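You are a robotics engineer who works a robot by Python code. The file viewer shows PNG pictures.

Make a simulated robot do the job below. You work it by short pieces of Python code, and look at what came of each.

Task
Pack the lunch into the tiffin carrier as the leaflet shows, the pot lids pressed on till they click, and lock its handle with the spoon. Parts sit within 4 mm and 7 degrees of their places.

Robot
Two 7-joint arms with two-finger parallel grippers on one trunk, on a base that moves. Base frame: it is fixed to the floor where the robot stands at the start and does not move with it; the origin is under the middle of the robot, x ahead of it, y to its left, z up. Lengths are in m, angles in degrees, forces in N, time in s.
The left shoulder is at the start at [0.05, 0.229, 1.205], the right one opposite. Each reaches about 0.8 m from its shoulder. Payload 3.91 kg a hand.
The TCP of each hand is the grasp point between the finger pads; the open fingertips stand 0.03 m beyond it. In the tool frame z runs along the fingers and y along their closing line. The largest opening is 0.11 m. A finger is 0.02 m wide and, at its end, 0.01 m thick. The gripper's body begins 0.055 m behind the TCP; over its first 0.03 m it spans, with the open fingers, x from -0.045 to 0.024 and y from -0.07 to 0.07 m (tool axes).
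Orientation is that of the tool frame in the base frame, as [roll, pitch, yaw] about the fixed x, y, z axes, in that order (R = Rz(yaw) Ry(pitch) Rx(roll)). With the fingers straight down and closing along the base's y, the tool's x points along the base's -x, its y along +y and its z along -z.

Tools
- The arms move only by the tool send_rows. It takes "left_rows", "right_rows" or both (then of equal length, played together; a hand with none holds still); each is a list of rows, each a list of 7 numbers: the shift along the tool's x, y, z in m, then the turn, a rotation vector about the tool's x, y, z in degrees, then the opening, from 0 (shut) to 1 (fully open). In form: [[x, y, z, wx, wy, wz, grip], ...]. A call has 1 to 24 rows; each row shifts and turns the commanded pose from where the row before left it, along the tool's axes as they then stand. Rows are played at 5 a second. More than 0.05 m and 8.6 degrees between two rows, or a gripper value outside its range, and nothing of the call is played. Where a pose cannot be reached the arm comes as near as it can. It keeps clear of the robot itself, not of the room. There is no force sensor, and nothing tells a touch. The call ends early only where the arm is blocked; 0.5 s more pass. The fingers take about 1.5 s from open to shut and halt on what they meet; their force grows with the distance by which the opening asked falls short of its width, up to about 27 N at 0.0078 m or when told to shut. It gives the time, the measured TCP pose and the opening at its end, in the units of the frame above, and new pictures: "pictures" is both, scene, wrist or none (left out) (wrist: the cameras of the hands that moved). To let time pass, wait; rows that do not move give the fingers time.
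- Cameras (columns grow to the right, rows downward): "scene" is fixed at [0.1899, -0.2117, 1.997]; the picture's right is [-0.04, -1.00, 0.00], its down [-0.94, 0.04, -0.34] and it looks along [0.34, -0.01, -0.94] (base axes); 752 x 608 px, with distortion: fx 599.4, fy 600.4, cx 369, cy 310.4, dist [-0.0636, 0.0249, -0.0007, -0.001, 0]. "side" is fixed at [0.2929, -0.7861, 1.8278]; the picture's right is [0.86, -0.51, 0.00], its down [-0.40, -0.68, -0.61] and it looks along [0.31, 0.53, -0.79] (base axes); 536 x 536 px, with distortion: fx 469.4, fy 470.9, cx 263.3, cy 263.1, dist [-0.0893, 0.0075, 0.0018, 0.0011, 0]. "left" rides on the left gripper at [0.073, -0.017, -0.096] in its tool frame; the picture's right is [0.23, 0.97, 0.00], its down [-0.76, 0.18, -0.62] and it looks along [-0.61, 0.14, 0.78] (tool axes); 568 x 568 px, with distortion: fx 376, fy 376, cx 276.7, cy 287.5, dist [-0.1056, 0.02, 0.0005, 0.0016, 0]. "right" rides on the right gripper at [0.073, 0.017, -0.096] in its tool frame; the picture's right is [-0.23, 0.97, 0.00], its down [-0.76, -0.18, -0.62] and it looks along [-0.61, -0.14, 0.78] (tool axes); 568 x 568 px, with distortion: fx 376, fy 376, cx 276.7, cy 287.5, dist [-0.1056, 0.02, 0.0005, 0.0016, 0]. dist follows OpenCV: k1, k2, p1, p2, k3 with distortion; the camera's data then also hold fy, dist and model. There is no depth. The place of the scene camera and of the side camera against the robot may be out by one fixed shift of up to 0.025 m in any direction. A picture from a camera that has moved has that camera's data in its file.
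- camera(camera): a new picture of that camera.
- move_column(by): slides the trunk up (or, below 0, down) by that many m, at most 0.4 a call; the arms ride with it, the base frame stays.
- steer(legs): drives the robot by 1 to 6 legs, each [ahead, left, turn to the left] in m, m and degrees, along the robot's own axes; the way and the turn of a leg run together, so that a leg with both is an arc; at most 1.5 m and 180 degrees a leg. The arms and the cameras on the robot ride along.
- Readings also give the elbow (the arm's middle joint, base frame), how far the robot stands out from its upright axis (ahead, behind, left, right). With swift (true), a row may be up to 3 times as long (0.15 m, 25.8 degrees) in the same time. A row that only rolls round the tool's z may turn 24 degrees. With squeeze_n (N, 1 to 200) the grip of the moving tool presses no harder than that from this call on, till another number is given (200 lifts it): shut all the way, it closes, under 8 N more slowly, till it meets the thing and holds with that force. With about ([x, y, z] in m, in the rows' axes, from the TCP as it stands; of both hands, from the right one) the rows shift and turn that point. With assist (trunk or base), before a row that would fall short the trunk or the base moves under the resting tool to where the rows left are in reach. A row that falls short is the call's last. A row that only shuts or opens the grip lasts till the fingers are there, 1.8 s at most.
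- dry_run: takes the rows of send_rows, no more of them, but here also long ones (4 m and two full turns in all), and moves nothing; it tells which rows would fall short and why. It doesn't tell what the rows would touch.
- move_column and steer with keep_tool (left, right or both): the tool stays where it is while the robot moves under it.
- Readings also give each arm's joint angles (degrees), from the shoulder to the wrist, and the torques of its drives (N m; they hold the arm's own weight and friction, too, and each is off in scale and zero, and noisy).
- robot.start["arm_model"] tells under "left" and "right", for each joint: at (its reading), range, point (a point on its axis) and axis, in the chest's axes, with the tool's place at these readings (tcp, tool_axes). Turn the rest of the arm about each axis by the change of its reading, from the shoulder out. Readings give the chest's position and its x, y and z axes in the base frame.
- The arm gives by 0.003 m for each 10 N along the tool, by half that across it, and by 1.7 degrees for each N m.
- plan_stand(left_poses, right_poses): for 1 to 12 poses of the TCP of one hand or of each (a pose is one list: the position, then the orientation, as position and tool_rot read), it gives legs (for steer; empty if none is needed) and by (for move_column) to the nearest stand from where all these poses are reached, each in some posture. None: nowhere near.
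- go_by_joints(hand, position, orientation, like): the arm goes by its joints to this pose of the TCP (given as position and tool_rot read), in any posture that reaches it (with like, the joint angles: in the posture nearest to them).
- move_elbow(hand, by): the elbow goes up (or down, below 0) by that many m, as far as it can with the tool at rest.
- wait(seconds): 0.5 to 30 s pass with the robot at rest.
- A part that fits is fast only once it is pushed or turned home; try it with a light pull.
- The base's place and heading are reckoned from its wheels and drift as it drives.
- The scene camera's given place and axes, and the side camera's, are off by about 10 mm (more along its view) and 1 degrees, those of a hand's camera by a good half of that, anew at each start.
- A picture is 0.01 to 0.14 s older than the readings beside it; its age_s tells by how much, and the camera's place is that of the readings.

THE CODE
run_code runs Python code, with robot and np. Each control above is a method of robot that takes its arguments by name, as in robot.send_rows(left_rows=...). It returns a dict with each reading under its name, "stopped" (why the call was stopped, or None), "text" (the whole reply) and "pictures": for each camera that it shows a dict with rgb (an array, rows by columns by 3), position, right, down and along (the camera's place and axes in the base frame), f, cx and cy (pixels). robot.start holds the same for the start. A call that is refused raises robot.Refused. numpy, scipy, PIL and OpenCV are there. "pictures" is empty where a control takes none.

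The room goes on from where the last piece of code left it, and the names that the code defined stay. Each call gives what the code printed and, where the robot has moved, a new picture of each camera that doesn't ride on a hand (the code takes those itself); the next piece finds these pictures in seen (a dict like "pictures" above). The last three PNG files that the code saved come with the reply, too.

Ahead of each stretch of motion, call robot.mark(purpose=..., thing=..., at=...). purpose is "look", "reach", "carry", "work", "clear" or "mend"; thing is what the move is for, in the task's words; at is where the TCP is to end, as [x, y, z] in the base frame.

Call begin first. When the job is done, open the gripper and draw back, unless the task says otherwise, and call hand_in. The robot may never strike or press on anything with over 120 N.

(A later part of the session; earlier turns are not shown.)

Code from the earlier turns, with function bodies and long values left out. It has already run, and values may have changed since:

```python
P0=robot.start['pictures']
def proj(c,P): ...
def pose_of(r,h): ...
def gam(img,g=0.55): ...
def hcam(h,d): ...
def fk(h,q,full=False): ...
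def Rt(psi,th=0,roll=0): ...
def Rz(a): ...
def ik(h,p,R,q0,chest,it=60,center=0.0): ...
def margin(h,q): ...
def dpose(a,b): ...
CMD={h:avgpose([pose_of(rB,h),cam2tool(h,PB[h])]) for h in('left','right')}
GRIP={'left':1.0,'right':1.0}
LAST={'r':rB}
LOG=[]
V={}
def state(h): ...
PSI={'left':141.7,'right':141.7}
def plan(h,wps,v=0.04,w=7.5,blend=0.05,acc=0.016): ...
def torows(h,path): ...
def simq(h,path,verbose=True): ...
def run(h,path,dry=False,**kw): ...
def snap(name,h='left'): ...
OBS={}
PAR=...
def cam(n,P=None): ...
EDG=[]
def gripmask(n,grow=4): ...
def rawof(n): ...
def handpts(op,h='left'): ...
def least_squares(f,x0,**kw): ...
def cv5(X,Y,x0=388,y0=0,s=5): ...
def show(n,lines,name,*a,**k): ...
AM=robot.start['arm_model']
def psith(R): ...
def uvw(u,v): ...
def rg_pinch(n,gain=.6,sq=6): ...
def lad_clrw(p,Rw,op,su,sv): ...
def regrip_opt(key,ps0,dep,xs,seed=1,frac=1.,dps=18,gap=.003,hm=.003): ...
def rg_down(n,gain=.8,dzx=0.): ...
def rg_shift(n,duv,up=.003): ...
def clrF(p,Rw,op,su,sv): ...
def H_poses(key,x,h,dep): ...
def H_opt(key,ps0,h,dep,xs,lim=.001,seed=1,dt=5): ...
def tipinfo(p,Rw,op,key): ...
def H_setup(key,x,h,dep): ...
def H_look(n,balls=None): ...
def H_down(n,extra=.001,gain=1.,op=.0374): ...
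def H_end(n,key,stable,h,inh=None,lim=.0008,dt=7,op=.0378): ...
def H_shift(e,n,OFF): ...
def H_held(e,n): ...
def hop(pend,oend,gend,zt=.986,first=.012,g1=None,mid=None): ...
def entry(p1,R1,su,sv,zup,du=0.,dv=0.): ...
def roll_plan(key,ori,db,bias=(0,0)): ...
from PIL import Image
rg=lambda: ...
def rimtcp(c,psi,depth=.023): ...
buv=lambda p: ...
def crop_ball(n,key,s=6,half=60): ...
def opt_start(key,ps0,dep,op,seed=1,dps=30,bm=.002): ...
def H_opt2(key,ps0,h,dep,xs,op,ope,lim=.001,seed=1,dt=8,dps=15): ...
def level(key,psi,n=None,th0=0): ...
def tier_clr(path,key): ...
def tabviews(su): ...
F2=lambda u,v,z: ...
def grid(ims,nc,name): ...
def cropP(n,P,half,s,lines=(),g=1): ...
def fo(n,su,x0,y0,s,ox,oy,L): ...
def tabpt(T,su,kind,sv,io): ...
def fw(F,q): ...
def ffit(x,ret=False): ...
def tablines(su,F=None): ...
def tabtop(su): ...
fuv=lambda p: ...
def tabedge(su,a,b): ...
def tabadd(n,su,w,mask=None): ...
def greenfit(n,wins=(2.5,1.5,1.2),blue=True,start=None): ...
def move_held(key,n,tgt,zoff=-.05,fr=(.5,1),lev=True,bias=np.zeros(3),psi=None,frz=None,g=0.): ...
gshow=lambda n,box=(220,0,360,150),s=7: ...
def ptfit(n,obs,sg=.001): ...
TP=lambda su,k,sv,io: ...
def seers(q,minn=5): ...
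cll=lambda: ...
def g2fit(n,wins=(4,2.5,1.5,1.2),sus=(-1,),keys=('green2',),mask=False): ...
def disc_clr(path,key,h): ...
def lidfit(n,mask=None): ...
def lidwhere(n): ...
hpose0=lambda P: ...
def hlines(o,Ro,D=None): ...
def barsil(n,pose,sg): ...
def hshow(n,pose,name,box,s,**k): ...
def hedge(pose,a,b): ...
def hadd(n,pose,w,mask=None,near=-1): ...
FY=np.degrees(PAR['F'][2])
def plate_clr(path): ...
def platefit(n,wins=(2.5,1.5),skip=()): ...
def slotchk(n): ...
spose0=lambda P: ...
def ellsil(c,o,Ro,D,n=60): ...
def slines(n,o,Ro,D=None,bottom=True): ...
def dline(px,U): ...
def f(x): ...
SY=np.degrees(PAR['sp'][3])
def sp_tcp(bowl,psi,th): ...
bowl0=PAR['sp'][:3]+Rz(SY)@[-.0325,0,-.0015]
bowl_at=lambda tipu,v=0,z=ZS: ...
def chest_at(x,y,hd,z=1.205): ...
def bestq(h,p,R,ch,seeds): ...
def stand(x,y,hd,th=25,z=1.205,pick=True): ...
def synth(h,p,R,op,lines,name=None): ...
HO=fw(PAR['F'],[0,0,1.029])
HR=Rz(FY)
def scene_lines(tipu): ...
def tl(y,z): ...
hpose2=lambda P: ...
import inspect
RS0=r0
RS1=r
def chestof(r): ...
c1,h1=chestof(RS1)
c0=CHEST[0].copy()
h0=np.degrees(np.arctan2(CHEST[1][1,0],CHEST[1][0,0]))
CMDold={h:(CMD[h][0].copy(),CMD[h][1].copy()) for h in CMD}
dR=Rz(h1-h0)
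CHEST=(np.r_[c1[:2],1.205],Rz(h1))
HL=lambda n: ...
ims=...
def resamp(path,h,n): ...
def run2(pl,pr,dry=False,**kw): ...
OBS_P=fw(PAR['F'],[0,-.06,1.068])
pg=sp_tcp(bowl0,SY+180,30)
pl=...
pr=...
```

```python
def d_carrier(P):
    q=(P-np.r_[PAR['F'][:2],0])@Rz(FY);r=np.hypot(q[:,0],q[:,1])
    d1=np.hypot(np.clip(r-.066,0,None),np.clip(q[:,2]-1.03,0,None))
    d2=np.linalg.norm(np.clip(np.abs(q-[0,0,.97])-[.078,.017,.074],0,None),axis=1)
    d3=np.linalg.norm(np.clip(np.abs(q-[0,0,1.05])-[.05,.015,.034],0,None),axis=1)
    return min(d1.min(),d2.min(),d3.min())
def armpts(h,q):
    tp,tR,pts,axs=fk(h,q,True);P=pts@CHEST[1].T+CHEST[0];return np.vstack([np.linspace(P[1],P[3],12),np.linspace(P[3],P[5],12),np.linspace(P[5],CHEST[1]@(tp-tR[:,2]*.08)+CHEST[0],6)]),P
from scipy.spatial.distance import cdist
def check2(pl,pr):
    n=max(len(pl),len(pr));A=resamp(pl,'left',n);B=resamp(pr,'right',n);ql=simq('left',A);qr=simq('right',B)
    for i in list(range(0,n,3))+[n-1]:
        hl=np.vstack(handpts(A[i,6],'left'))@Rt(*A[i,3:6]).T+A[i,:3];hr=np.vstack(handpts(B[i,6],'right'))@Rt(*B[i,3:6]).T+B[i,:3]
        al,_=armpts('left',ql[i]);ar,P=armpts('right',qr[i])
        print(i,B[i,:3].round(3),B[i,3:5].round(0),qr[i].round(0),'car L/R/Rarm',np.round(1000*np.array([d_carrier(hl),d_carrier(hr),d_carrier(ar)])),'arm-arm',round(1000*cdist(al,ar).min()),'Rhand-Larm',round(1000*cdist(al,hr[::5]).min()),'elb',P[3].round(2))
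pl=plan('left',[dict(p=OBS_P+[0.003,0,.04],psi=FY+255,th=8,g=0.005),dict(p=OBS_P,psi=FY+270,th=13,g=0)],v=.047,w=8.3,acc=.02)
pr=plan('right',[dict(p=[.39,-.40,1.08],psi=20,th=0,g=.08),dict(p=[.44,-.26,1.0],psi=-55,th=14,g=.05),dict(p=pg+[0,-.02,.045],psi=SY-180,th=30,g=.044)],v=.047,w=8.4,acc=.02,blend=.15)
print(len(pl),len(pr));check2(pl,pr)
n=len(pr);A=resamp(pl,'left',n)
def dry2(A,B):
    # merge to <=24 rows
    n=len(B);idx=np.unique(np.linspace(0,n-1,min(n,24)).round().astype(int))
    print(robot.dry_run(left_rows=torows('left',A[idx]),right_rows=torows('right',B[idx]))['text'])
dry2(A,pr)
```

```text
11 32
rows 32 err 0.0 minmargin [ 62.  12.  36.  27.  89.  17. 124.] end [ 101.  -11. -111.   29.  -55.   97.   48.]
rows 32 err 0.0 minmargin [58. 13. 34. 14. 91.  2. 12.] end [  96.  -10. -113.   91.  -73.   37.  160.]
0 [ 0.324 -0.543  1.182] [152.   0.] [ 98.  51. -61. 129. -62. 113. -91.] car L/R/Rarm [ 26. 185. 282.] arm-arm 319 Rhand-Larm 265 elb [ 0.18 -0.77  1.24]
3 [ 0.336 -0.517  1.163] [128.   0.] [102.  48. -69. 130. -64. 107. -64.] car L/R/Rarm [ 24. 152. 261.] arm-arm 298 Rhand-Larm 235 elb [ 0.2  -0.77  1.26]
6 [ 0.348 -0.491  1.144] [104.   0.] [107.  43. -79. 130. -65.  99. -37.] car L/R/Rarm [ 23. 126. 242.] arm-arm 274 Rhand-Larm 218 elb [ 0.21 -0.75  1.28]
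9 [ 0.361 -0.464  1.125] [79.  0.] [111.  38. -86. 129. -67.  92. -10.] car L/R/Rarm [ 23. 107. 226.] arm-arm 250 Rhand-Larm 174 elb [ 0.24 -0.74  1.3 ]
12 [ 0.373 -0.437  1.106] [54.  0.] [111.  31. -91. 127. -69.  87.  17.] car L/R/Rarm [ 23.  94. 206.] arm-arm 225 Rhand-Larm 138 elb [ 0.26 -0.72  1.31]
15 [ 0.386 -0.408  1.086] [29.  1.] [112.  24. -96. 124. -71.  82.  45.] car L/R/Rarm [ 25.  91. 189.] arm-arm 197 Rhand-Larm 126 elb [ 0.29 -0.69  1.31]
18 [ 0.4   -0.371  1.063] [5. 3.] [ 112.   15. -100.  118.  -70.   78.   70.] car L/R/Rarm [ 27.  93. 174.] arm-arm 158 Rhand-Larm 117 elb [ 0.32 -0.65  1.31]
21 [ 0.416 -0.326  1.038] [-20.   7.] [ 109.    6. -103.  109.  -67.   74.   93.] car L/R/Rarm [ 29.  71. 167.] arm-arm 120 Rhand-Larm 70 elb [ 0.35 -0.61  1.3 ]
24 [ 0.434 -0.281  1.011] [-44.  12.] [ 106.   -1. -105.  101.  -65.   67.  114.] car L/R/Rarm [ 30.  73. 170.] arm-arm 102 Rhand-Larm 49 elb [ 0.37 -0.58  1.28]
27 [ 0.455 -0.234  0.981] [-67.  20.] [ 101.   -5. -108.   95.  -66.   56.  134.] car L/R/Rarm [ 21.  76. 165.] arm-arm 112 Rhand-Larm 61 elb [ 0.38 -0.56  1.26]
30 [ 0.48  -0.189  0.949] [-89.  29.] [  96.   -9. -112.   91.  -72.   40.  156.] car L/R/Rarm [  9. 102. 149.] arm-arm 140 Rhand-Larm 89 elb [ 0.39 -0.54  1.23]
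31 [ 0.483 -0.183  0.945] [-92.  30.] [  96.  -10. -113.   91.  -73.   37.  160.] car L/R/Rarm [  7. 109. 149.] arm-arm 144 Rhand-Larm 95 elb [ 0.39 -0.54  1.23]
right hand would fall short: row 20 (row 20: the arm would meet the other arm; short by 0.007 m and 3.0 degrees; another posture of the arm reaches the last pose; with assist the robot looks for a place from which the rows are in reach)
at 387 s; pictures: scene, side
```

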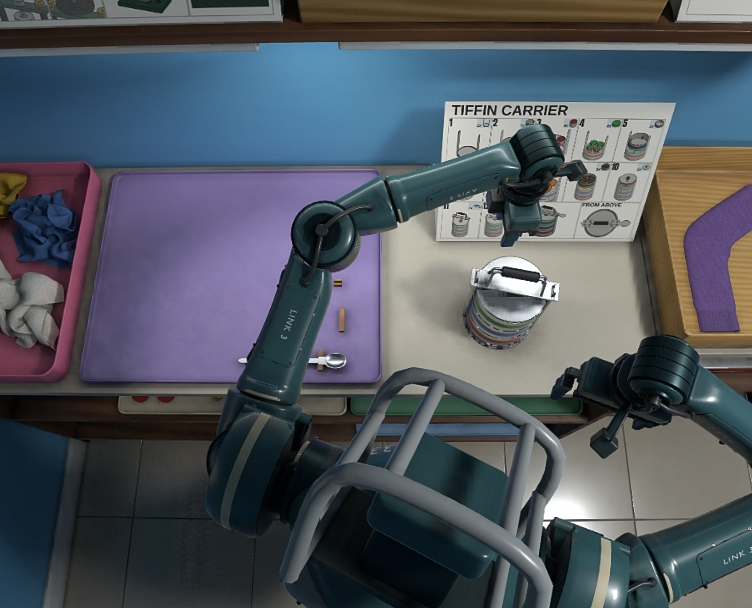

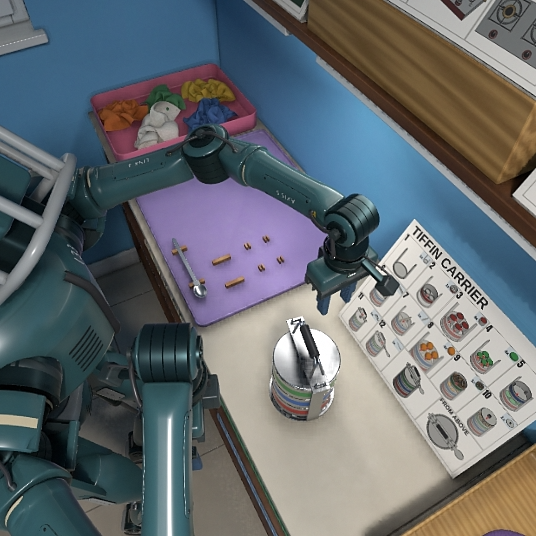

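```python
print(np.array(AM['right']['range']).T)
qL=np.array(LAST['r']['left_joint angles']);alL,PL=armpts('left',qL);print('left pts',PL[[1,3,5]].round(3))
ql=simq('left',pl);alO,PO=armpts('left',ql[-1]);print('left obs pts',PO[[1,3,5]].round(3))
pre=pg+[0,-.02,.045]
for seed in([50,-14,-75,83,-115,82,135],[65,-10,-85,85,-100,65,140],[35,-14,-60,83,-125,95,125],[80,-10,-100,88,-88,52,150]):
    for nm,P_ in(('pre',pre),('grasp',pg)):
        q,e,pts=ik('right',P_,Rt(SY-180,30),seed,CHEST,center=.02);ar,P=armpts('right',q)
        print(nm,q.round(0),round(e,4),'marg',margin('right',q).round(0),'elb',P[3].round(2),'wr',P[5].round(2),'armarm',round(1000*cdist(alL,ar).min()),round(1000*cdist(alO,ar).min()),'car',round(1000*d_carrier(ar)))
qT=ik('right',pre,Rt(SY-180,30),[55,-12,-78,83,-110,76,137],CHEST,center=.02)[0];q0=np.array(LAST['r']['right_joint angles'])
for s in np.linspace(0,1,11):
    q=q0+(qT-q0)*s;tp,tR=fk('right',q);tp=CHEST[1]@tp+CHEST[0];tR=CHEST[1]@tR;hr=np.vstack(handpts(.11,'right'))@tR.T+tp;ar,P=armpts('right',q)
    print(round(s,1),tp.round(3),np.round(psith(tR),0),'car',round(1000*d_carrier(hr)),round(1000*d_carrier(ar)),'arm',round(1000*cdist(alL,ar).min()),'hand-arm',round(1000*cdist(alL,hr[::5]).min()),'minz',hr[:,2].min().round(3))
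```

```text
[[ -66.  -23. -147.    2. -164. -115. -172.]
 [ 170.  147.  147.  144.  164.  115.  172.]]
left pts [[ 0.266 -0.061  1.205]
 [ 0.542 -0.176  1.29 ]
 [ 0.633 -0.459  1.333]]
rows 11 err 0.0 minmargin [ 64.  12.  42.  27.  89.  15. 123.] end [  99.  -11. -105.   29.  -61.   99.   49.]
left obs pts [[ 0.266 -0.061  1.205]
 [ 0.509 -0.251  1.247]
 [ 0.668 -0.506  1.253]]
pre [  49.   -8.  -70.   91. -120.   84.  154.] 0.0 marg [115.  15.  77.  53.  44.  31.  18.] elb [ 0.32 -0.52  1.01] wr [ 0.48 -0.28  1.11] armarm 207 141 car 125
grasp [  46.  -10.  -74.   85. -123.   79.  151.] 0.0 marg [112.  13.  73.  59.  41.  36.  21.] elb [ 0.32 -0.5   1.  ] wr [ 0.48 -0.26  1.06] armarm 233 181 car 132
pre [  66.   -5.  -85.   91. -104.   68.  161.] 0.0 marg [104.  18.  62.  53.  60.  47.  11.] elb [ 0.36 -0.55  1.08] wr [ 0.48 -0.28  1.11] armarm 207 141 car 117
grasp [  62.   -8.  -89.   85. -108.   64.  159.] 0.0 marg [108.  15.  58.  59.  56.  51.  13.] elb [ 0.35 -0.53  1.06] wr [ 0.48 -0.26  1.06] armarm 233 181 car 113
pre [  38.  -14.  -60.   91. -131.   95.  147.] 0.0 marg [104.   9.  87.  53.  33.  20.  25.] elb [ 0.3  -0.48  0.98] wr [ 0.48 -0.28  1.11] armarm 207 141 car 142
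grasp [  35.  -15.  -63.   85. -135.   88.  143.] 0.0 marg [101.   8.  84.  59.  29.  27.  29.] elb [ 0.28 -0.46  0.97] wr [ 0.48 -0.26  1.06] armarm 233 181 car 153
pre [  82.   -6. -100.   91.  -90.   52.  163.] 0.0 marg [88. 17. 47. 53. 74. 63.  9.] elb [ 0.38 -0.56  1.16] wr [ 0.48 -0.28  1.11] armarm 207 141 car 135
grasp [  77.  -10. -104.   85.  -93.   49.  162.] 0.0 marg [93. 13. 43. 59. 71. 66. 10.] elb [ 0.38 -0.53  1.13] wr [ 0.48 -0.26  1.06] armarm 233 180 car 118
0.0 [ 0.322 -0.546  1.189] [156.  -0.  -0.] car 195 289 arm 323 hand-arm 272 minz 1.159
0.1 [ 0.356 -0.524  1.171] [132.  -3.  -2.] car 145 249 arm 285 hand-arm 217 minz 1.138
0.2 [ 0.388 -0.498  1.148] [107.  -7.  -2.] car 102 211 arm 248 hand-arm 178 minz 1.115
0.3 [ 0.417 -0.469  1.123] [ 81. -10.   2.] car 63 176 arm 216 hand-arm 147 minz 1.089
0.4 [ 0.441 -0.436  1.095] [ 56. -11.   8.] car 28 144 arm 190 hand-arm 118 minz 1.055
0.5 [ 0.461 -0.4    1.066] [30. -8. 15.] car 10 118 arm 169 hand-arm 84 minz 1.02
0.6 [ 0.476 -0.362  1.037] [ 6. -1. 19.] car 24 102 arm 159 hand-arm 96 minz 0.988
0.7 [ 0.485 -0.32   1.01 ] [343.   7.  21.] car 8 104 arm 165 hand-arm 121 minz 0.958
0.8 [ 0.489 -0.276  0.984] [319.  17.  18.] car 17 120 arm 186 hand-arm 135 minz 0.934
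0.9 [ 0.488 -0.23   0.962] [295.  25.  11.] car 51 112 arm 199 hand-arm 147 minz 0.92
1.0 [ 0.483 -0.183  0.945] [268.  30.  -0.] car 109 119 arm 207 hand-arm 159 minz 0.914
at 387 s; pictures: none, as the robot has not moved
```

```python
def hold(h):
    p,ps,th,ro=state(h);ps+=360*round((PSI[h]-ps)/360);return np.r_[p,ps,th,ro,GRIP[h]*.11][None]
pr=plan('right',[dict(p=[.365,-.43,1.0],psi=20,th=3,g=.075),dict(p=[.405,-.29,.965],psi=-55,th=22,g=.05),dict(p=pre,psi=SY-180,th=30,g=.044)],v=.047,w=8.4,acc=.02,blend=.15)
print(len(pr));check2(hold('left'),pr)
def dry1(h,B):
    n=len(B);idx=np.unique(np.linspace(0,n-1,min(n,24)).round().astype(int));print(robot.dry_run(**{h+'_rows':torows(h,B[idx])})['text'])
dry1('right',pr)
dry1('right',np.vstack([pr[::2],pr[-1:],np.r_[pg,SY-180,30,0,.044]]))
```

```text
32
rows 32 err 0.0 minmargin [ 58.  27.  42.  56.  89.  19. 158.] end [ 112.    4. -105.   58.  -65.   91.  -14.]
rows 32 err 0.0 minmargin [67. 17. 47.  9. 75.  2.  9.] end [  82.   -6. -100.   91.  -89.   52.  163.]
0 [ 0.323 -0.544  1.179] [152.   0.] [ 98.  51. -61. 129. -62. 113. -91.] car L/R/Rarm [ 26. 184. 281.] arm-arm 320 Rhand-Larm 267 elb [ 0.18 -0.77  1.24]
3 [ 0.331 -0.524  1.147] [129.   1.] [ 99.  50. -69. 132. -66. 106. -65.] car L/R/Rarm [ 26. 146. 256.] arm-arm 307 Rhand-Larm 244 elb [ 0.19 -0.77  1.25]
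6 [ 0.339 -0.502  1.114] [104.   1.] [102.  46. -79. 134. -71.  99. -37.] car L/R/Rarm [ 26. 118. 232.] arm-arm 293 Rhand-Larm 238 elb [ 0.2  -0.76  1.26]
9 [ 0.346 -0.481  1.08 ] [79.  2.] [103.  41. -88. 135. -76.  93.  -9.] car L/R/Rarm [ 26. 102. 203.] arm-arm 281 Rhand-Larm 226 elb [ 0.23 -0.75  1.26]
12 [ 0.354 -0.46   1.047] [55.  2.] [101.  36. -93. 133. -81.  88.  19.] car L/R/Rarm [ 26.  98. 177.] arm-arm 272 Rhand-Larm 203 elb [ 0.25 -0.74  1.25]
15 [ 0.362 -0.436  1.016] [30.  3.] [ 98.  29. -98. 130. -84.  85.  46.] car L/R/Rarm [ 26.  90. 156.] arm-arm 261 Rhand-Larm 182 elb [ 0.28 -0.72  1.24]
18 [ 0.373 -0.402  0.995] [6. 7.] [ 95.  21. -99. 124. -83.  83.  72.] car L/R/Rarm [ 26.  55. 143.] arm-arm 245 Rhand-Larm 180 elb [ 0.32 -0.69  1.23]
21 [ 0.385 -0.359  0.982] [-18.  13.] [ 92.  14. -99. 115. -79.  80.  93.] car L/R/Rarm [ 26.  36. 141.] arm-arm 227 Rhand-Larm 175 elb [ 0.34 -0.66  1.21]
24 [ 0.401 -0.312  0.971] [-42.  19.] [ 89.  10. -99. 109. -77.  74. 114.] car L/R/Rarm [ 26.  42. 145.] arm-arm 218 Rhand-Larm 169 elb [ 0.35 -0.64  1.19]
27 [ 0.432 -0.256  0.959] [-66.  24.] [ 85.   4. -99. 102. -80.  64. 136.] car L/R/Rarm [ 26.  56. 142.] arm-arm 216 Rhand-Larm 169 elb [ 0.37 -0.61  1.18]
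30 [ 0.476 -0.193  0.946] [-89.  29.] [  83.   -4. -100.   93.  -88.   53.  159.] car L/R/Rarm [ 26. 100. 136.] arm-arm 220 Rhand-Larm 171 elb [ 0.38 -0.56  1.16]
31 [ 0.483 -0.183  0.945] [-92.  30.] [  82.   -6. -100.   91.  -89.   52.  163.] car L/R/Rarm [ 26. 109. 135.] arm-arm 221 Rhand-Larm 173 elb [ 0.38 -0.56  1.16]
every row is in reach
every row is in reach
at 387 s; pictures: scene, side
```

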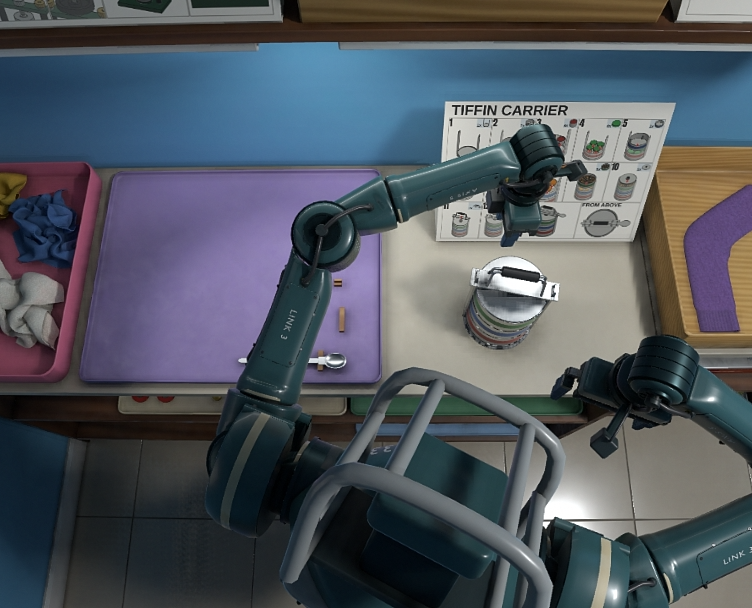

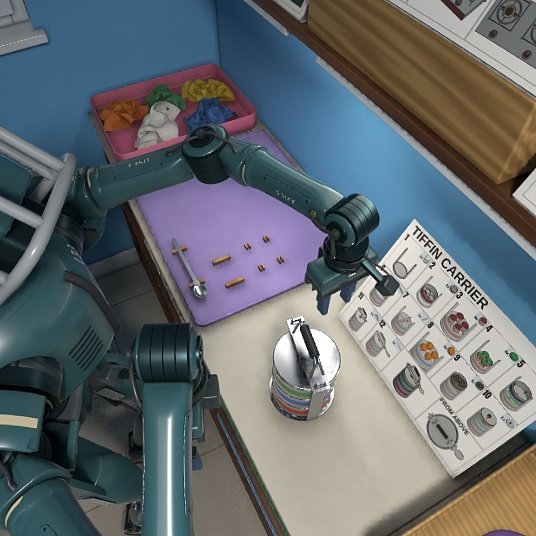

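```python
pr=plan('right',[dict(p=[.35,-.43,1.01],psi=20,th=3,g=.075),dict(p=[.393,-.285,.97],psi=-55,th=22,g=.05),dict(p=pre,psi=SY-180,th=30,g=.044)],v=.047,w=8.4,acc=.02,blend=.15)
dry1('right',pr)
robot.mark(purpose='reach',thing='spoon',at=[float(x) for x in pg])
r=run('right',pr)
snap('s1','right');PAR['v_s1']=np.zeros(6);snap('x1','left');PAR['v_x1']=np.zeros(6)
show('s1',slines('s1',*spose0(PAR)),'a.png',(0,0,568,568),2);show('x1',tablines(1)+tablines(-1)+slines('x1',*spose0(PAR)),'b.png',(0,0,568,568),2)
```

```text
every row is in reach
t=391.2 read-cmd [ 0.02  1.17 -1.12 -0.16  0.06 -0.26] open 0.0778 q [102.5, 29.8, -98.3, 133.0, -80.9, 83.6, 48.3] chestz 1.2011 ["right joints allow a turn about the tool's z of: [180.0, -220.0]"]
t=395.0 read-cmd [-0.4   1.19  0.18 -0.2   0.1   0.04] open 0.0436 q [88.6, -6.9, -104.8, 91.5, -83.3, 46.4, 163.2] chestz 1.1987 ["right joints allow a turn about the tool's z of: [10.0, -330.0]"]
s1 cam-cmd [-0.19  1.74 -1.1  -0.24 -0.03 -0.12]
x1 cam-cmd [ 0.24 -1.23  0.71 -0.13  0.22 -0.17]
at 395 s; pictures: scene, side, a.png, b.png
```

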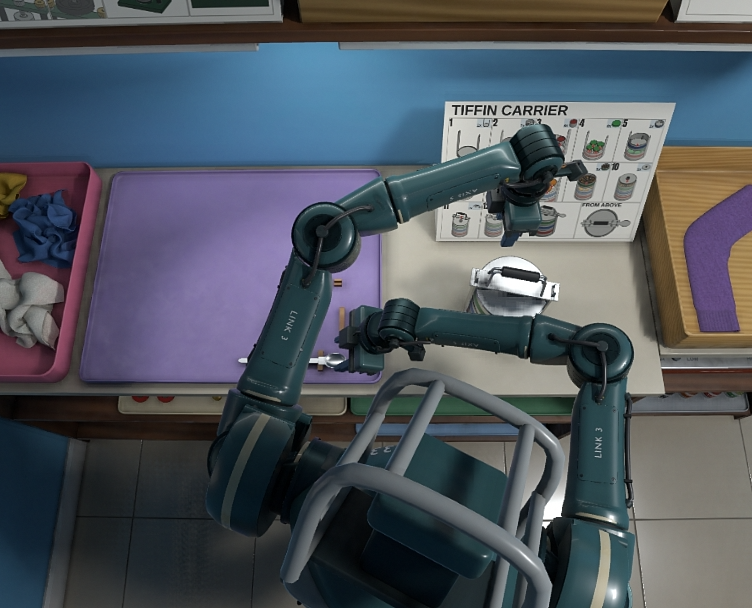

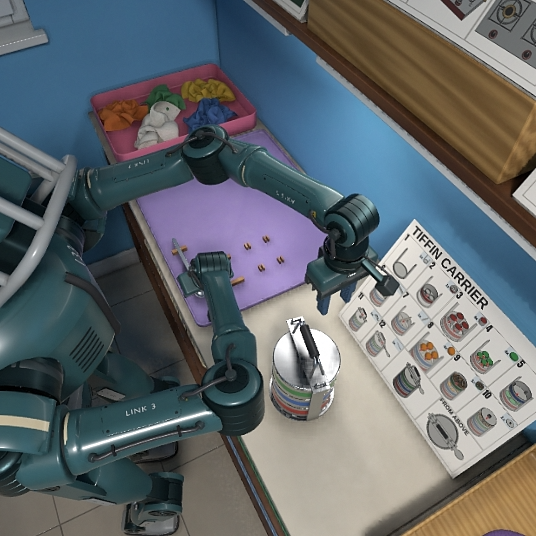

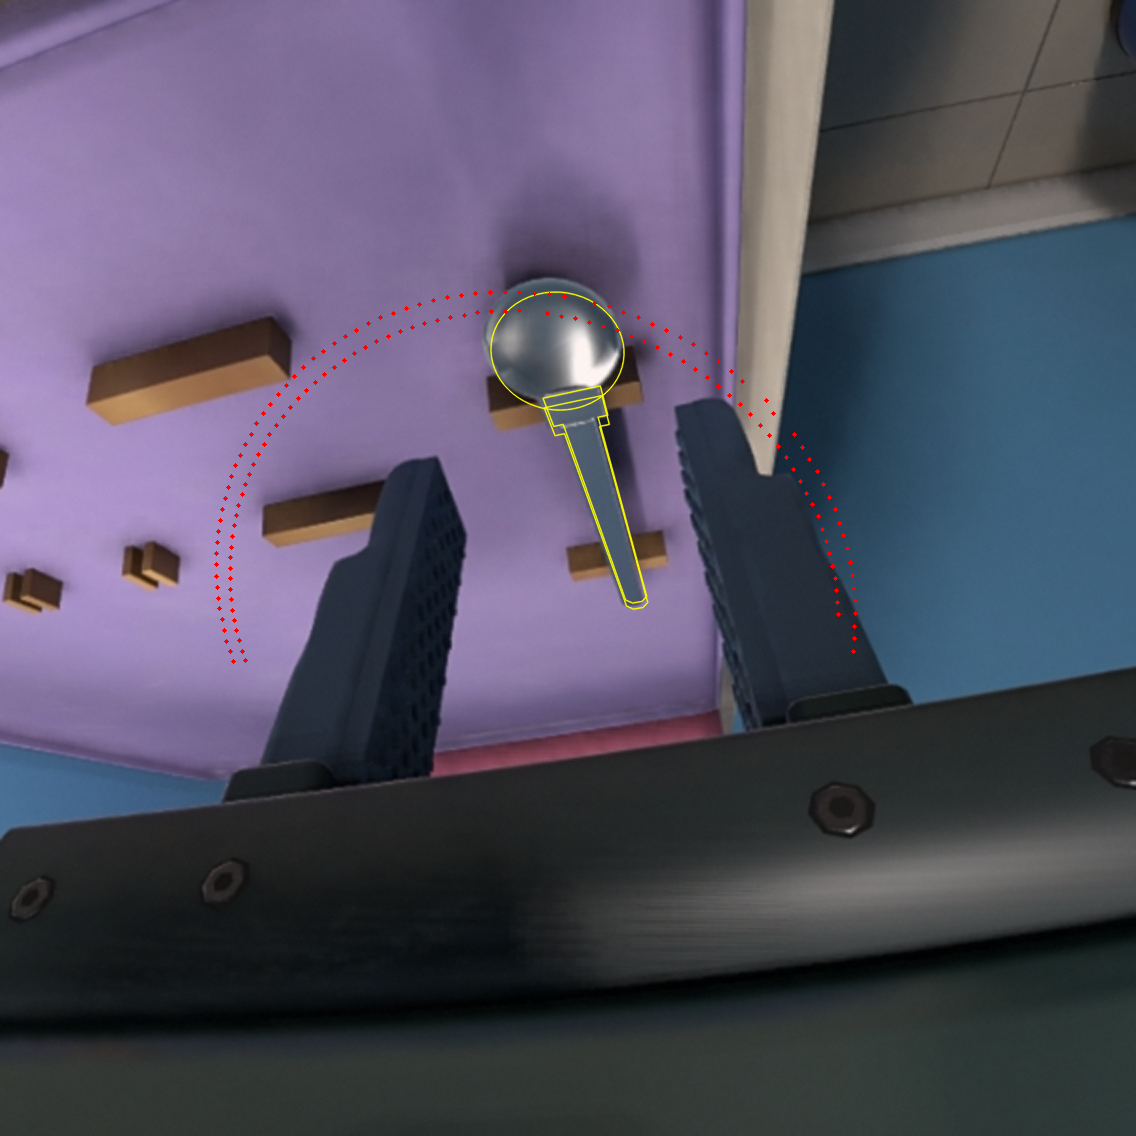

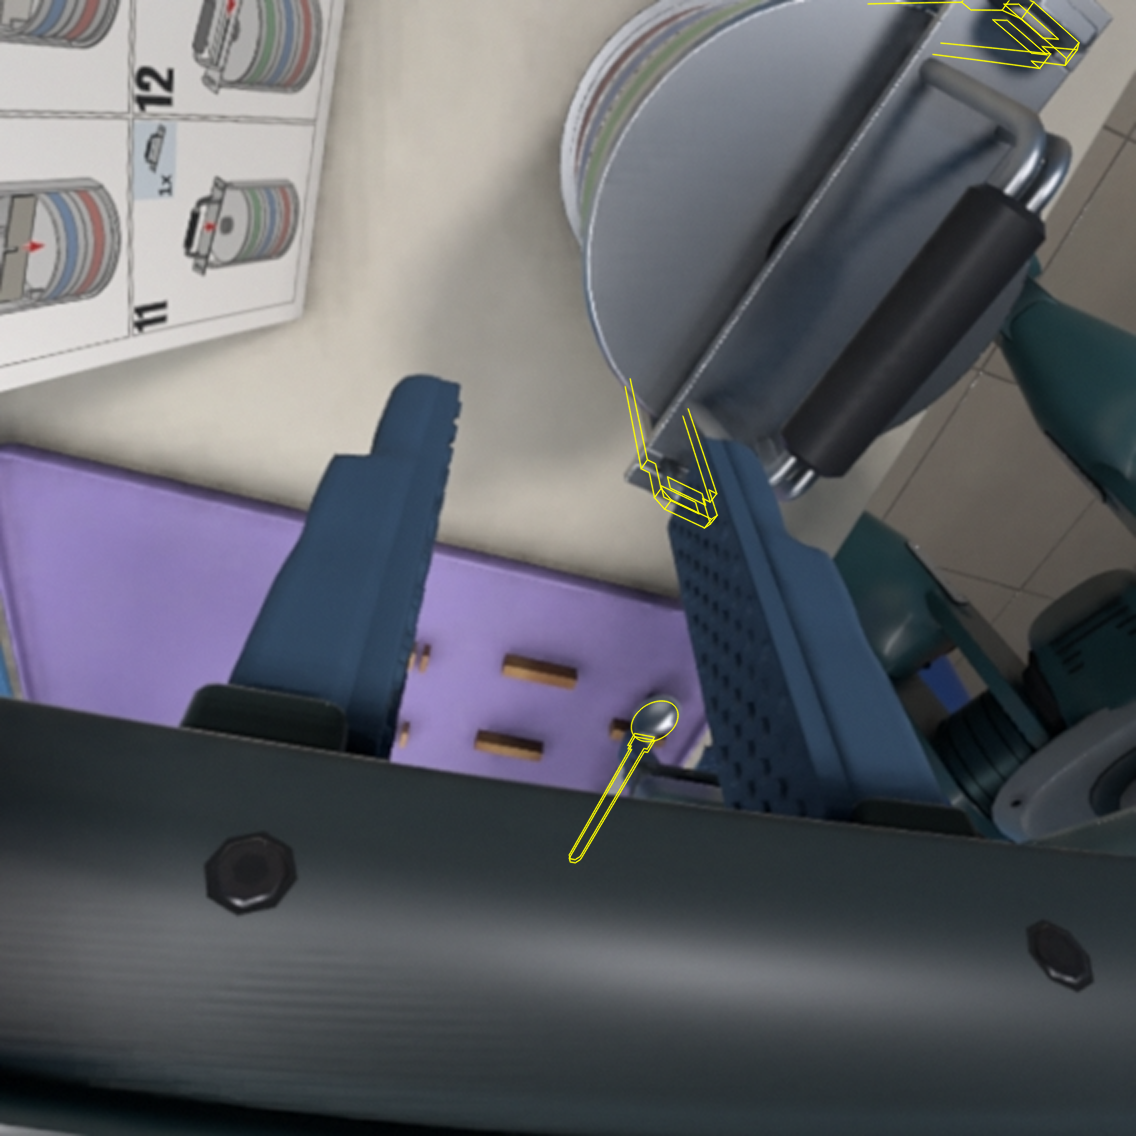

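```python
EDG[:]=[e for e in EDG if e[0]!='s1'];OBS.pop('s1',None)
print([(n,V[n]['op']) for n in V if V[n]['h']=='right']);print(sorted(set(round(V[n]['op'],3) for n in V if V[n]['h']=='left' and V[n].get('op') is not None)))
print([n for n in V if V[n]['h']=='left' and V[n].get('op') and V[n]['op']>.1],[n for n in V if V[n]['h']=='left' and V[n].get('op') and .042<V[n]['op']<.046])
def crop(img,box,s,g=.6):
    x0,y0,x1,y1=box;a=gam(img,g)[y0:y1,x0:x1];a=np.array(Image.fromarray(a).resize(((x1-x0)*s,(y1-y0)*s),Image.BICUBIC));return a
grid([crop(rawof('x1'),(160,170,260,270),6),crop(rawof('x1'),(320,200,420,300),6),crop(rawof('s1'),(320,180,420,280),6),crop(rawof('s1'),(150,210,250,310),6)],2,'a.png')
Image.fromarray(np.hstack([gam(P0['left']['rgb'],.6),gam(P0['right']['rgb'],.6)])).save('b.png')
```

```text
[('r0', 0.11), ('rA', 0.11), ('rB', 0.11), ('s1', 0.0436), ('xr0', 0.11)]
[0.0, 0.002, 0.003, 0.004, 0.011, 0.012, 0.014, 0.016, 0.017, 0.021, 0.023, 0.024, 0.026, 0.027, 0.028, 0.03, 0.032, 0.033, 0.034, 0.035, 0.036, 0.037, 0.038, 0.04, 0.041, 0.044, 0.045, 0.046, 0.049, 0.05, 0.051, 0.052, 0.055, 0.06, 0.061, 0.062, 0.063, 0.064, 0.075, 0.09, 0.11]
['l0', 'lA', 'lB'] ['b6', 'f2', 'f3', 'f4', 'f5', 'f6', 'f7', 'f8', 'f9', 'f10', 'g1', 'g2', 'g3', 'g4', 'g5', 'g6', 'g7', 'h1', 'h2', 'h3', 'h4', 'h5', 'h6', 'h7', 'h8', 'i1', 'i2', 'i3', 'i4', 'i5', 'i6', 'i7', 'o1', 'p1', 'q1']
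at 395 s; pictures: a.png, b.png
```

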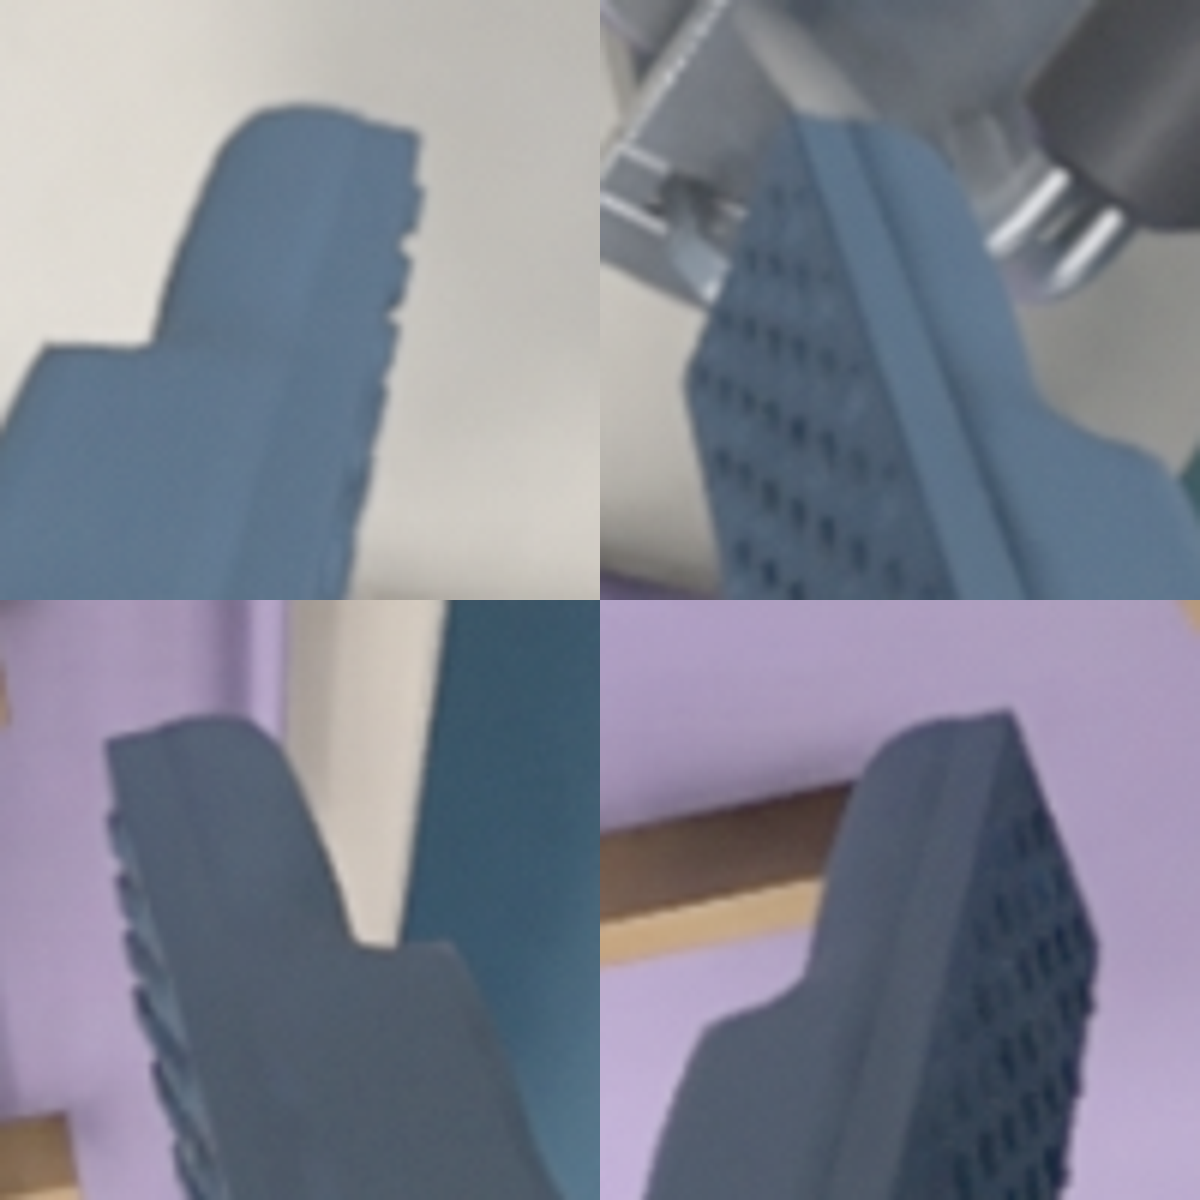

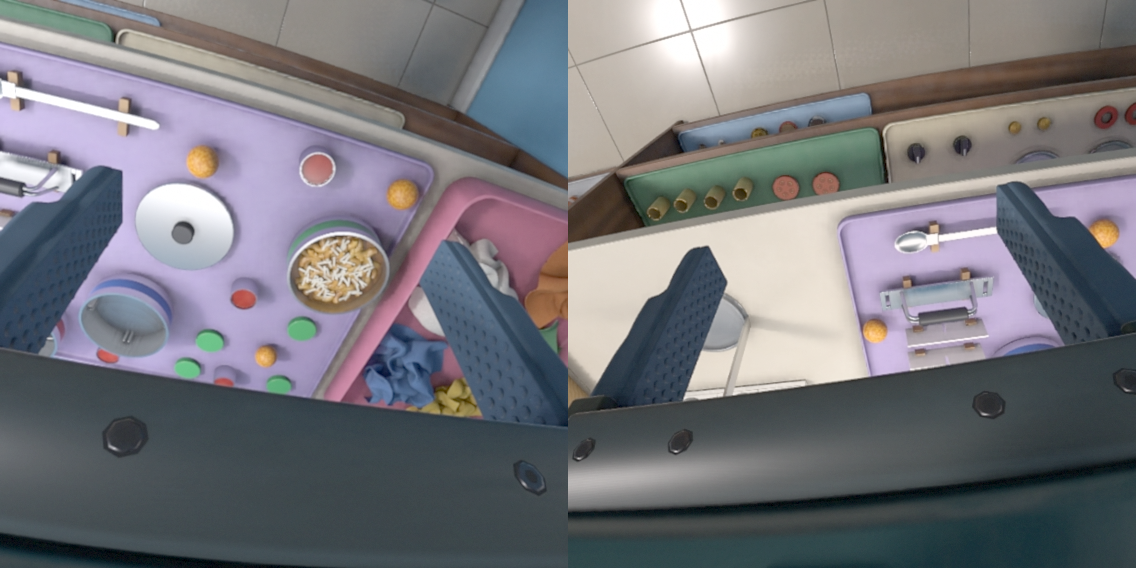

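```python
L0=P0['left']['rgb'];R0_=P0['right']['rgb']
grid([crop(L0,(70,155,150,235),7),crop(L0,(400,225,480,305),7),crop(R0_,(400,170,480,250),7),crop(R0_,(100,230,180,310),7)],2,'a.png')
grid([crop(L0,(95,410,155,470),6),crop(L0,(500,448,560,508),6),crop(R0_,(390,375,450,435),6),crop(R0_,(82,412,142,472),6),crop(R0_,(0,420,60,480),6),crop(R0_,(508,350,568,410),6)],3,'b.png')
```

```text
at 395 s; pictures: a.png, b.png
```

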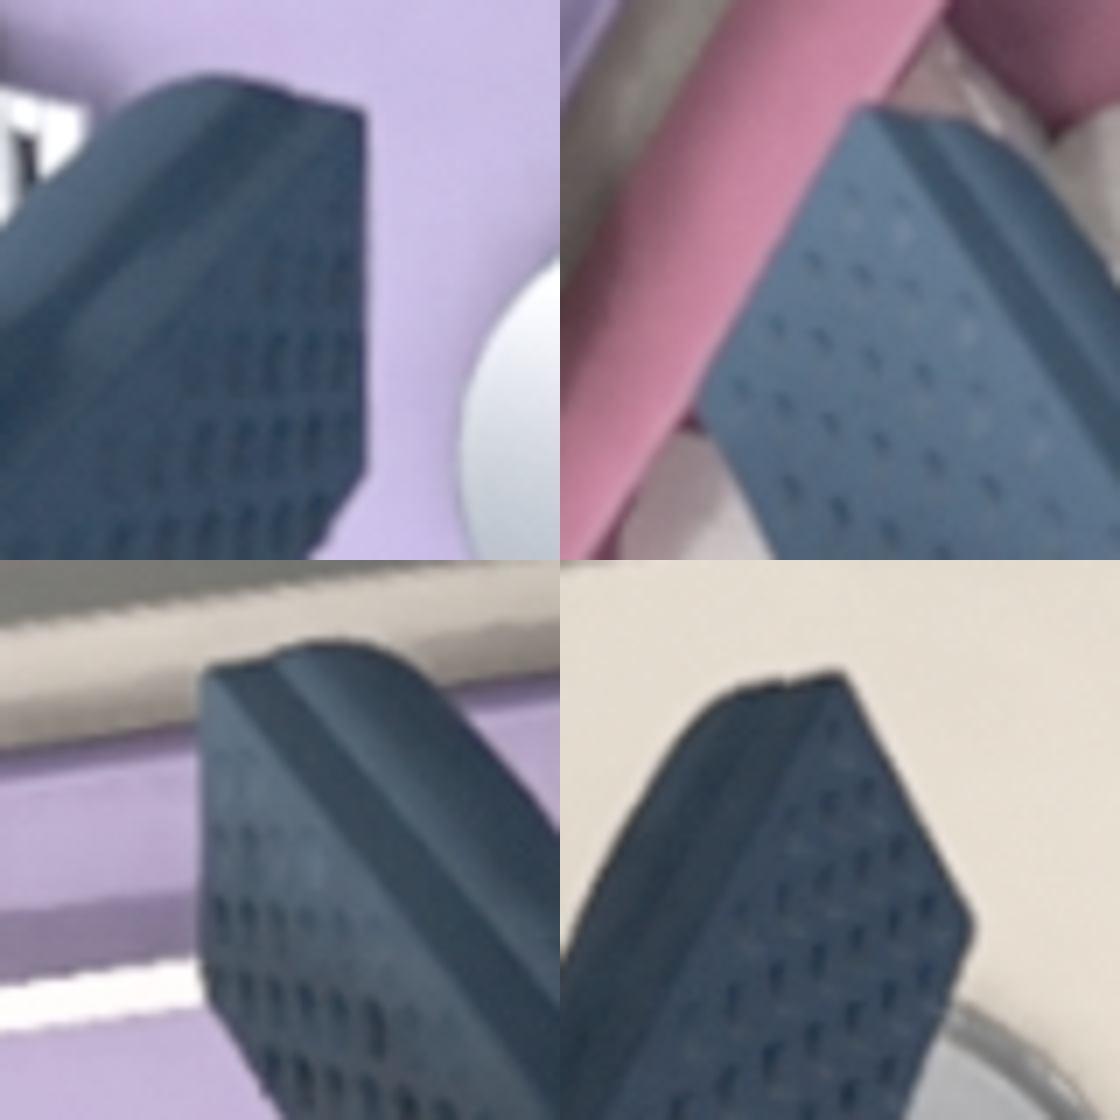

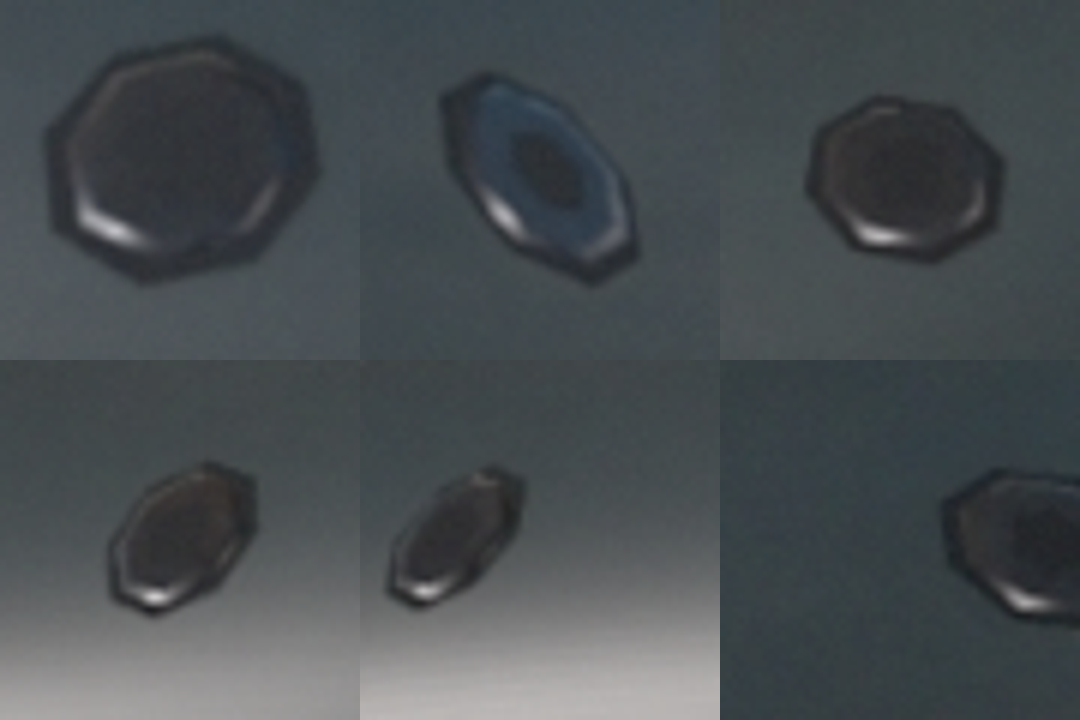

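```python
FO=[ # hand, feature, side, opening, px
('left','F',-1,.11,cv5(366,107,70,155,7)),('left','R',-1,.11,cv5(368,474,70,155,7)),('left','F',1,.11,cv5(858-560,103,400,225,7)),('left','R',1,.11,cv5(692-560,404,400,225,7)),
('right','F',1,.11,cv5(202,671-560,400,170,7)),('right','R',1,.11,cv5(201,984-560,400,170,7)),('right','F',-1,.11,cv5(844-560,669-560,100,230,7)),('right','R',-1,.11,cv5(977-560,926-560,100,230,7)),
('right','F',1,.0436,cv5(105,142,320,180,6)),('right','F',-1,.0436,cv5(412,109,150,210,6)),('right','R',-1,.0436,cv5(498,343,150,210,6)),('right','S',1,.0436,cv5(452,343,320,180,6)),
('left','F',-1,.04,cv5(422,133,160,170,6)),('left','S',-1,.04,cv5(44,343,160,170,6)),('left','F',1,.04,cv5(192,112,320,200,6)),('left','R',1,.04,cv5(84,382,320,200,6)),
('left','B',-1,0,cv5(182,160,95,410,6)),('left','B',1,0,cv5(539-360,179,500,448,6)),('right','B',1,0,cv5(905-720,178,390,375,6)),('right','B',-1,0,cv5(182,539-360,82,412,6)),('right','C',-1,0,cv5(456-360,537-360,0,420,6)),('right','C',1,0,cv5(1040-720,547-360,508,350,6))]
def solve_he(fixL=True):
    g0=np.r_[.01,0,.03,-.01,0,.03,.01,.0145,.002,.024,.025,-.065,.024,.045,-.065]
    def un(x): return x[:6],x[6:12],dict(zip('FRSBC',x[12:].reshape(5,3)))
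    def f(x):
        dr,dl,G=un(x);r=[]
        for h,k,s,op,px in FO:
            g=G[k];r.append((proj(hcam(h,dr if h=='right' else dl),np.array([[g[0],s*(op/2+g[1]),g[2]]]))[0]-px)/.4)
        r+=[dr/[.008,.008,.008,.01,.01,.01],(dl-PAR['he_left'])/(np.array([.0003,.0003,.0003,.001,.001,.001]) if fixL else np.array([.01]*6)),(x[12:]-g0)/np.r_[.001,.001,.001,.001,.001,.001,[.01]*9],(G['B']-G['C'])[[0,2]]/.0003,[(G['F'][2]-G['R'][2])/.0002,(G['F'][0]+G['R'][0])/.0002,(G['F'][1]-G['R'][1])/.0002]]
        return np.concatenate(r)
    s=least_squares(f,np.r_[PAR['he_right'],PAR['he_left'],g0],x_scale=.003);sd=np.sqrt(np.diag(np.linalg.pinv(s.jac.T@s.jac)))
    dr,dl,G=un(s.x);print('R',(dr*1000).round(2),(sd[:6]*1000).round(2));print('L',(dl*1000).round(2));print({k:(v*1000).round(2) for k,v in G.items()});print((s.fun[:2*len(FO)]*.4).round(1));return dr,G
HE_R,GG=solve_he();solve_he(False)
he_old=PAR['he_right'].copy();PAR['he_right']=HE_R
grid([cropP('s1',PAR['sp'][:3]+[0,.01,0],95,6,slines('s1',*spose0(PAR)))],1,'a.png');grid([cropP('xr0',TP(-1,'top',0,0),40,7,tablines(-1))],1,'b.png')
```

```text
R [ 1.11 -1.69  0.98 -2.66 -0.73 -1.49] [0.24 0.16 0.3  1.52 1.17 0.84]
L [-10.77  -0.81  11.81   7.74   3.28  -0.68]
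{'F': array([ 9.58,  0.9 , 30.37]), 'R': array([-9.62,  0.95, 30.36]), 'S': array([11.04, 14.26, -0.66]), 'B': array([ 23.49,  25.12, -63.75]), 'C': array([ 23.64,  45.55, -63.79])}
[ 0.2  0.4 -0.1 -0.   0.2  0.2  0.4 -1.4  0.1 -0.4 -0.   0.3 -0.4 -0.2 -0.   0.1 -0.2 -0.3  0.1 -0.1  0.4  0.7 -0.2  0.1 -0.1  0.2 -0.2 -0.1 -0.4  0.1 -0.
  0.3  0.  -0.1  0.1  0.2 -0.  -0.   0.  -0.   0.1 -0.1  0.1  0.1]
R [ 1.11 -1.52  0.35 -1.82 -1.86 -1.49] [0.88 0.23 0.89 6.51 1.94 1.25]
L [-10.87  -1.06  11.25   8.98   5.37  -1.63]
{'F': array([ 9.6 ,  0.97, 30.01]), 'R': array([-9.6 ,  1.01, 30.  ]), 'S': array([10.68, 14.46, -0.56]), 'B': array([ 23.19,  25.3 , -64.13]), 'C': array([ 23.39,  45.83, -64.2 ])}
[ 0.3  0.2 -0.1 -0.2  0.   0.4  0.2 -1.2  0.  -0.4 -0.1  0.3 -0.3 -0.2  0.1  0.1 -0.1 -0.3 -0.  -0.1  0.3  0.7 -0.3  0.1 -0.1  0.2 -0.2 -0.1 -0.2  0.3  0.
  0.4  0.1 -0.2  0.   0.2  0.   0.  -0.  -0.1  0.2 -0.2  0.1  0.1]
s1 (199, 129, 389, 319) 6
xr0 (387, 306, 467, 386) 7
at 395 s; pictures: a.png, b.png
```

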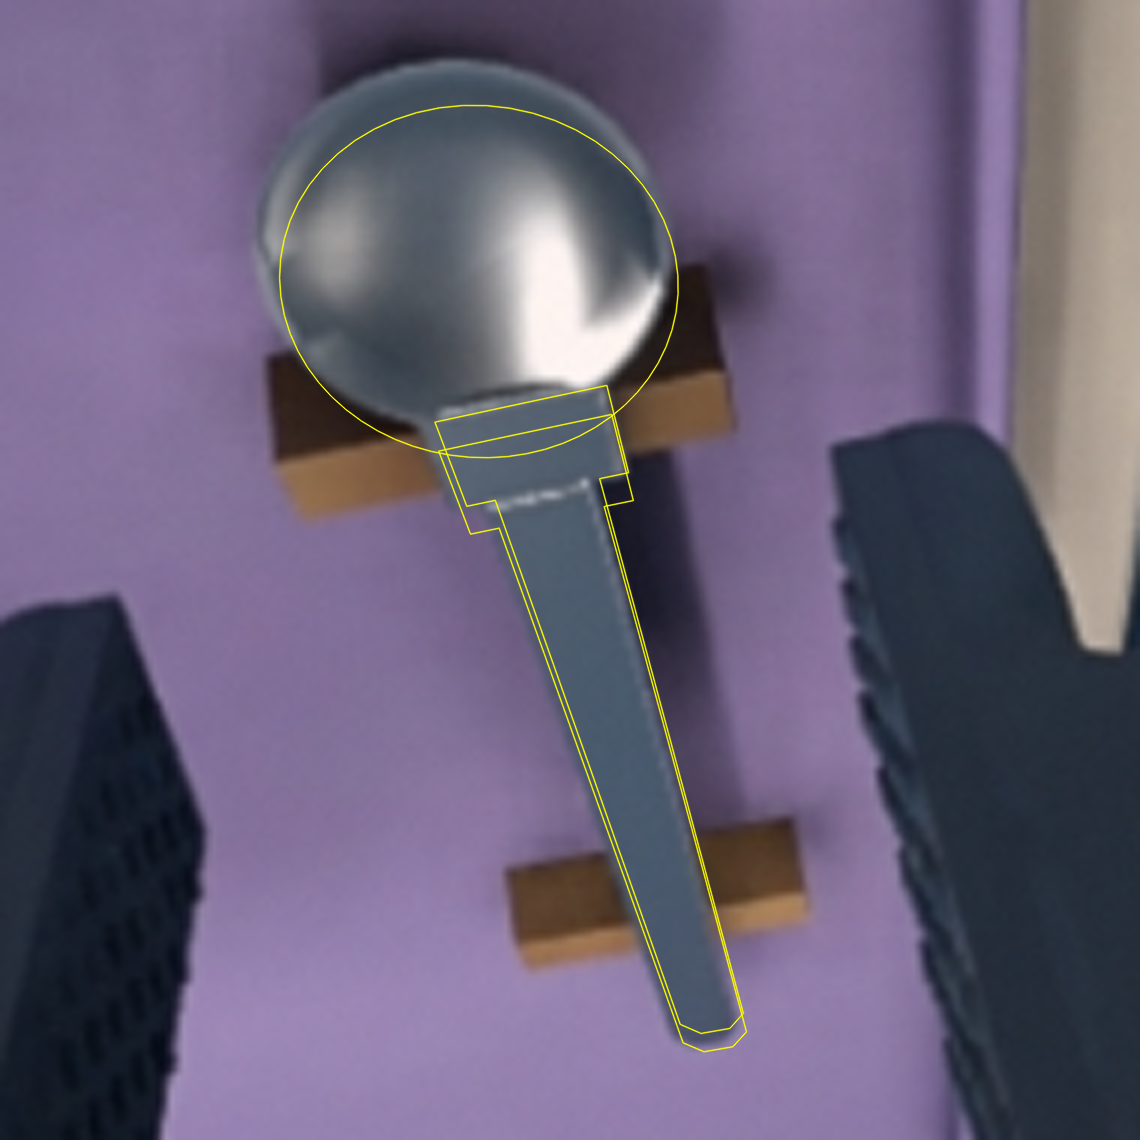

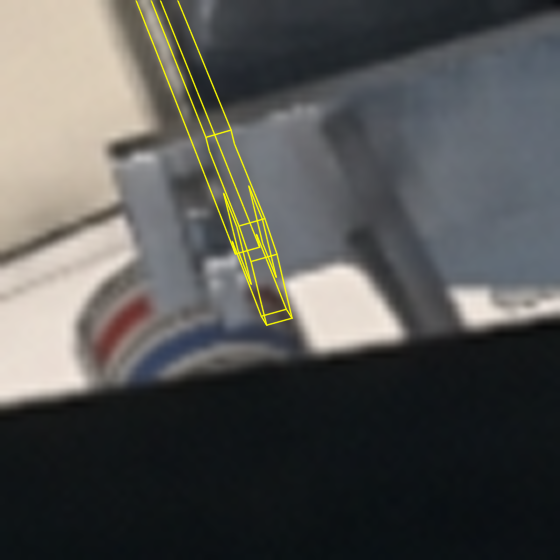

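```python
print(sorted(set(e[0] for e in EDG if e[1].startswith(('sp','bowl','sh')))),set(e[1] for e in EDG if e[1].startswith(('sp','bowl'))))
out=[]
for n in V:
    if V[n]['h'] not in('left','right'): continue
    try: c=cam(n)
    except Exception as e: continue
    d=bowl0-c['position'];dc=d@c['R']
    if dc[2]<.7*np.linalg.norm(d): continue
    u=proj(c,bowl0[None])[0]
    if 15<u[0]<553 and 15<u[1]<380 and not gripmask(n)[int(u[1]),int(u[0])]: out.append((round(np.linalg.norm(d),3),n,u.round(),round(np.degrees(np.arctan2(-d[1],-d[0]))),round(np.degrees(np.arcsin(-d[2]/np.linalg.norm(d))))))
for o in sorted(out,key=lambda o:o[0])[:30]: print(o)
```

```text
[] set()
(np.float64(0.181), 's1', array([279., 176.]), -98, 38)
(np.float64(0.191), 'w1', array([482., 212.]), -27, 52)
(np.float64(0.22), 'w0', array([453., 181.]), -27, 57)
(np.float64(0.48), 'r0', array([344., 240.]), -173, 57)
(np.float64(0.497), 'a11', array([295., 366.]), -86, 40)
(np.float64(0.525), 'j3', array([ 92., 341.]), -79, 38)
(np.float64(0.525), 't5', array([ 99., 340.]), -79, 38)
(np.float64(0.529), 't4', array([103., 331.]), -79, 39)
(np.float64(0.532), 'x0', array([327., 359.]), -66, 40)
(np.float64(0.532), 'x1', array([327., 360.]), -66, 40)
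(np.float64(0.544), 'w6', array([338., 364.]), -78, 40)
at 395 s; pictures: none, as the robot has not moved
```

```python
ims=[cropP(n,bowl0+[0,.012,0],70,4,L) for n in('w1','w0') for L in ([],slines(n,*spose0(PAR)))]
grid(ims,2,'a.png')
grid([cropP('s1',bowl0+[0,.012,0],47,6,[]),cropP('r0',bowl0+[0,.012,0],47,6,slines('r0',*spose0(PAR)))],2,'b.png')
```

```text
w1 (399, 165, 539, 305) 4
w1 (399, 165, 539, 305) 4
w0 (374, 131, 514, 271) 4
w0 (374, 131, 514, 271) 4
s1 (237, 143, 331, 237) 6
r0 (307, 192, 401, 286) 6
at 395 s; pictures: a.png, b.png
```

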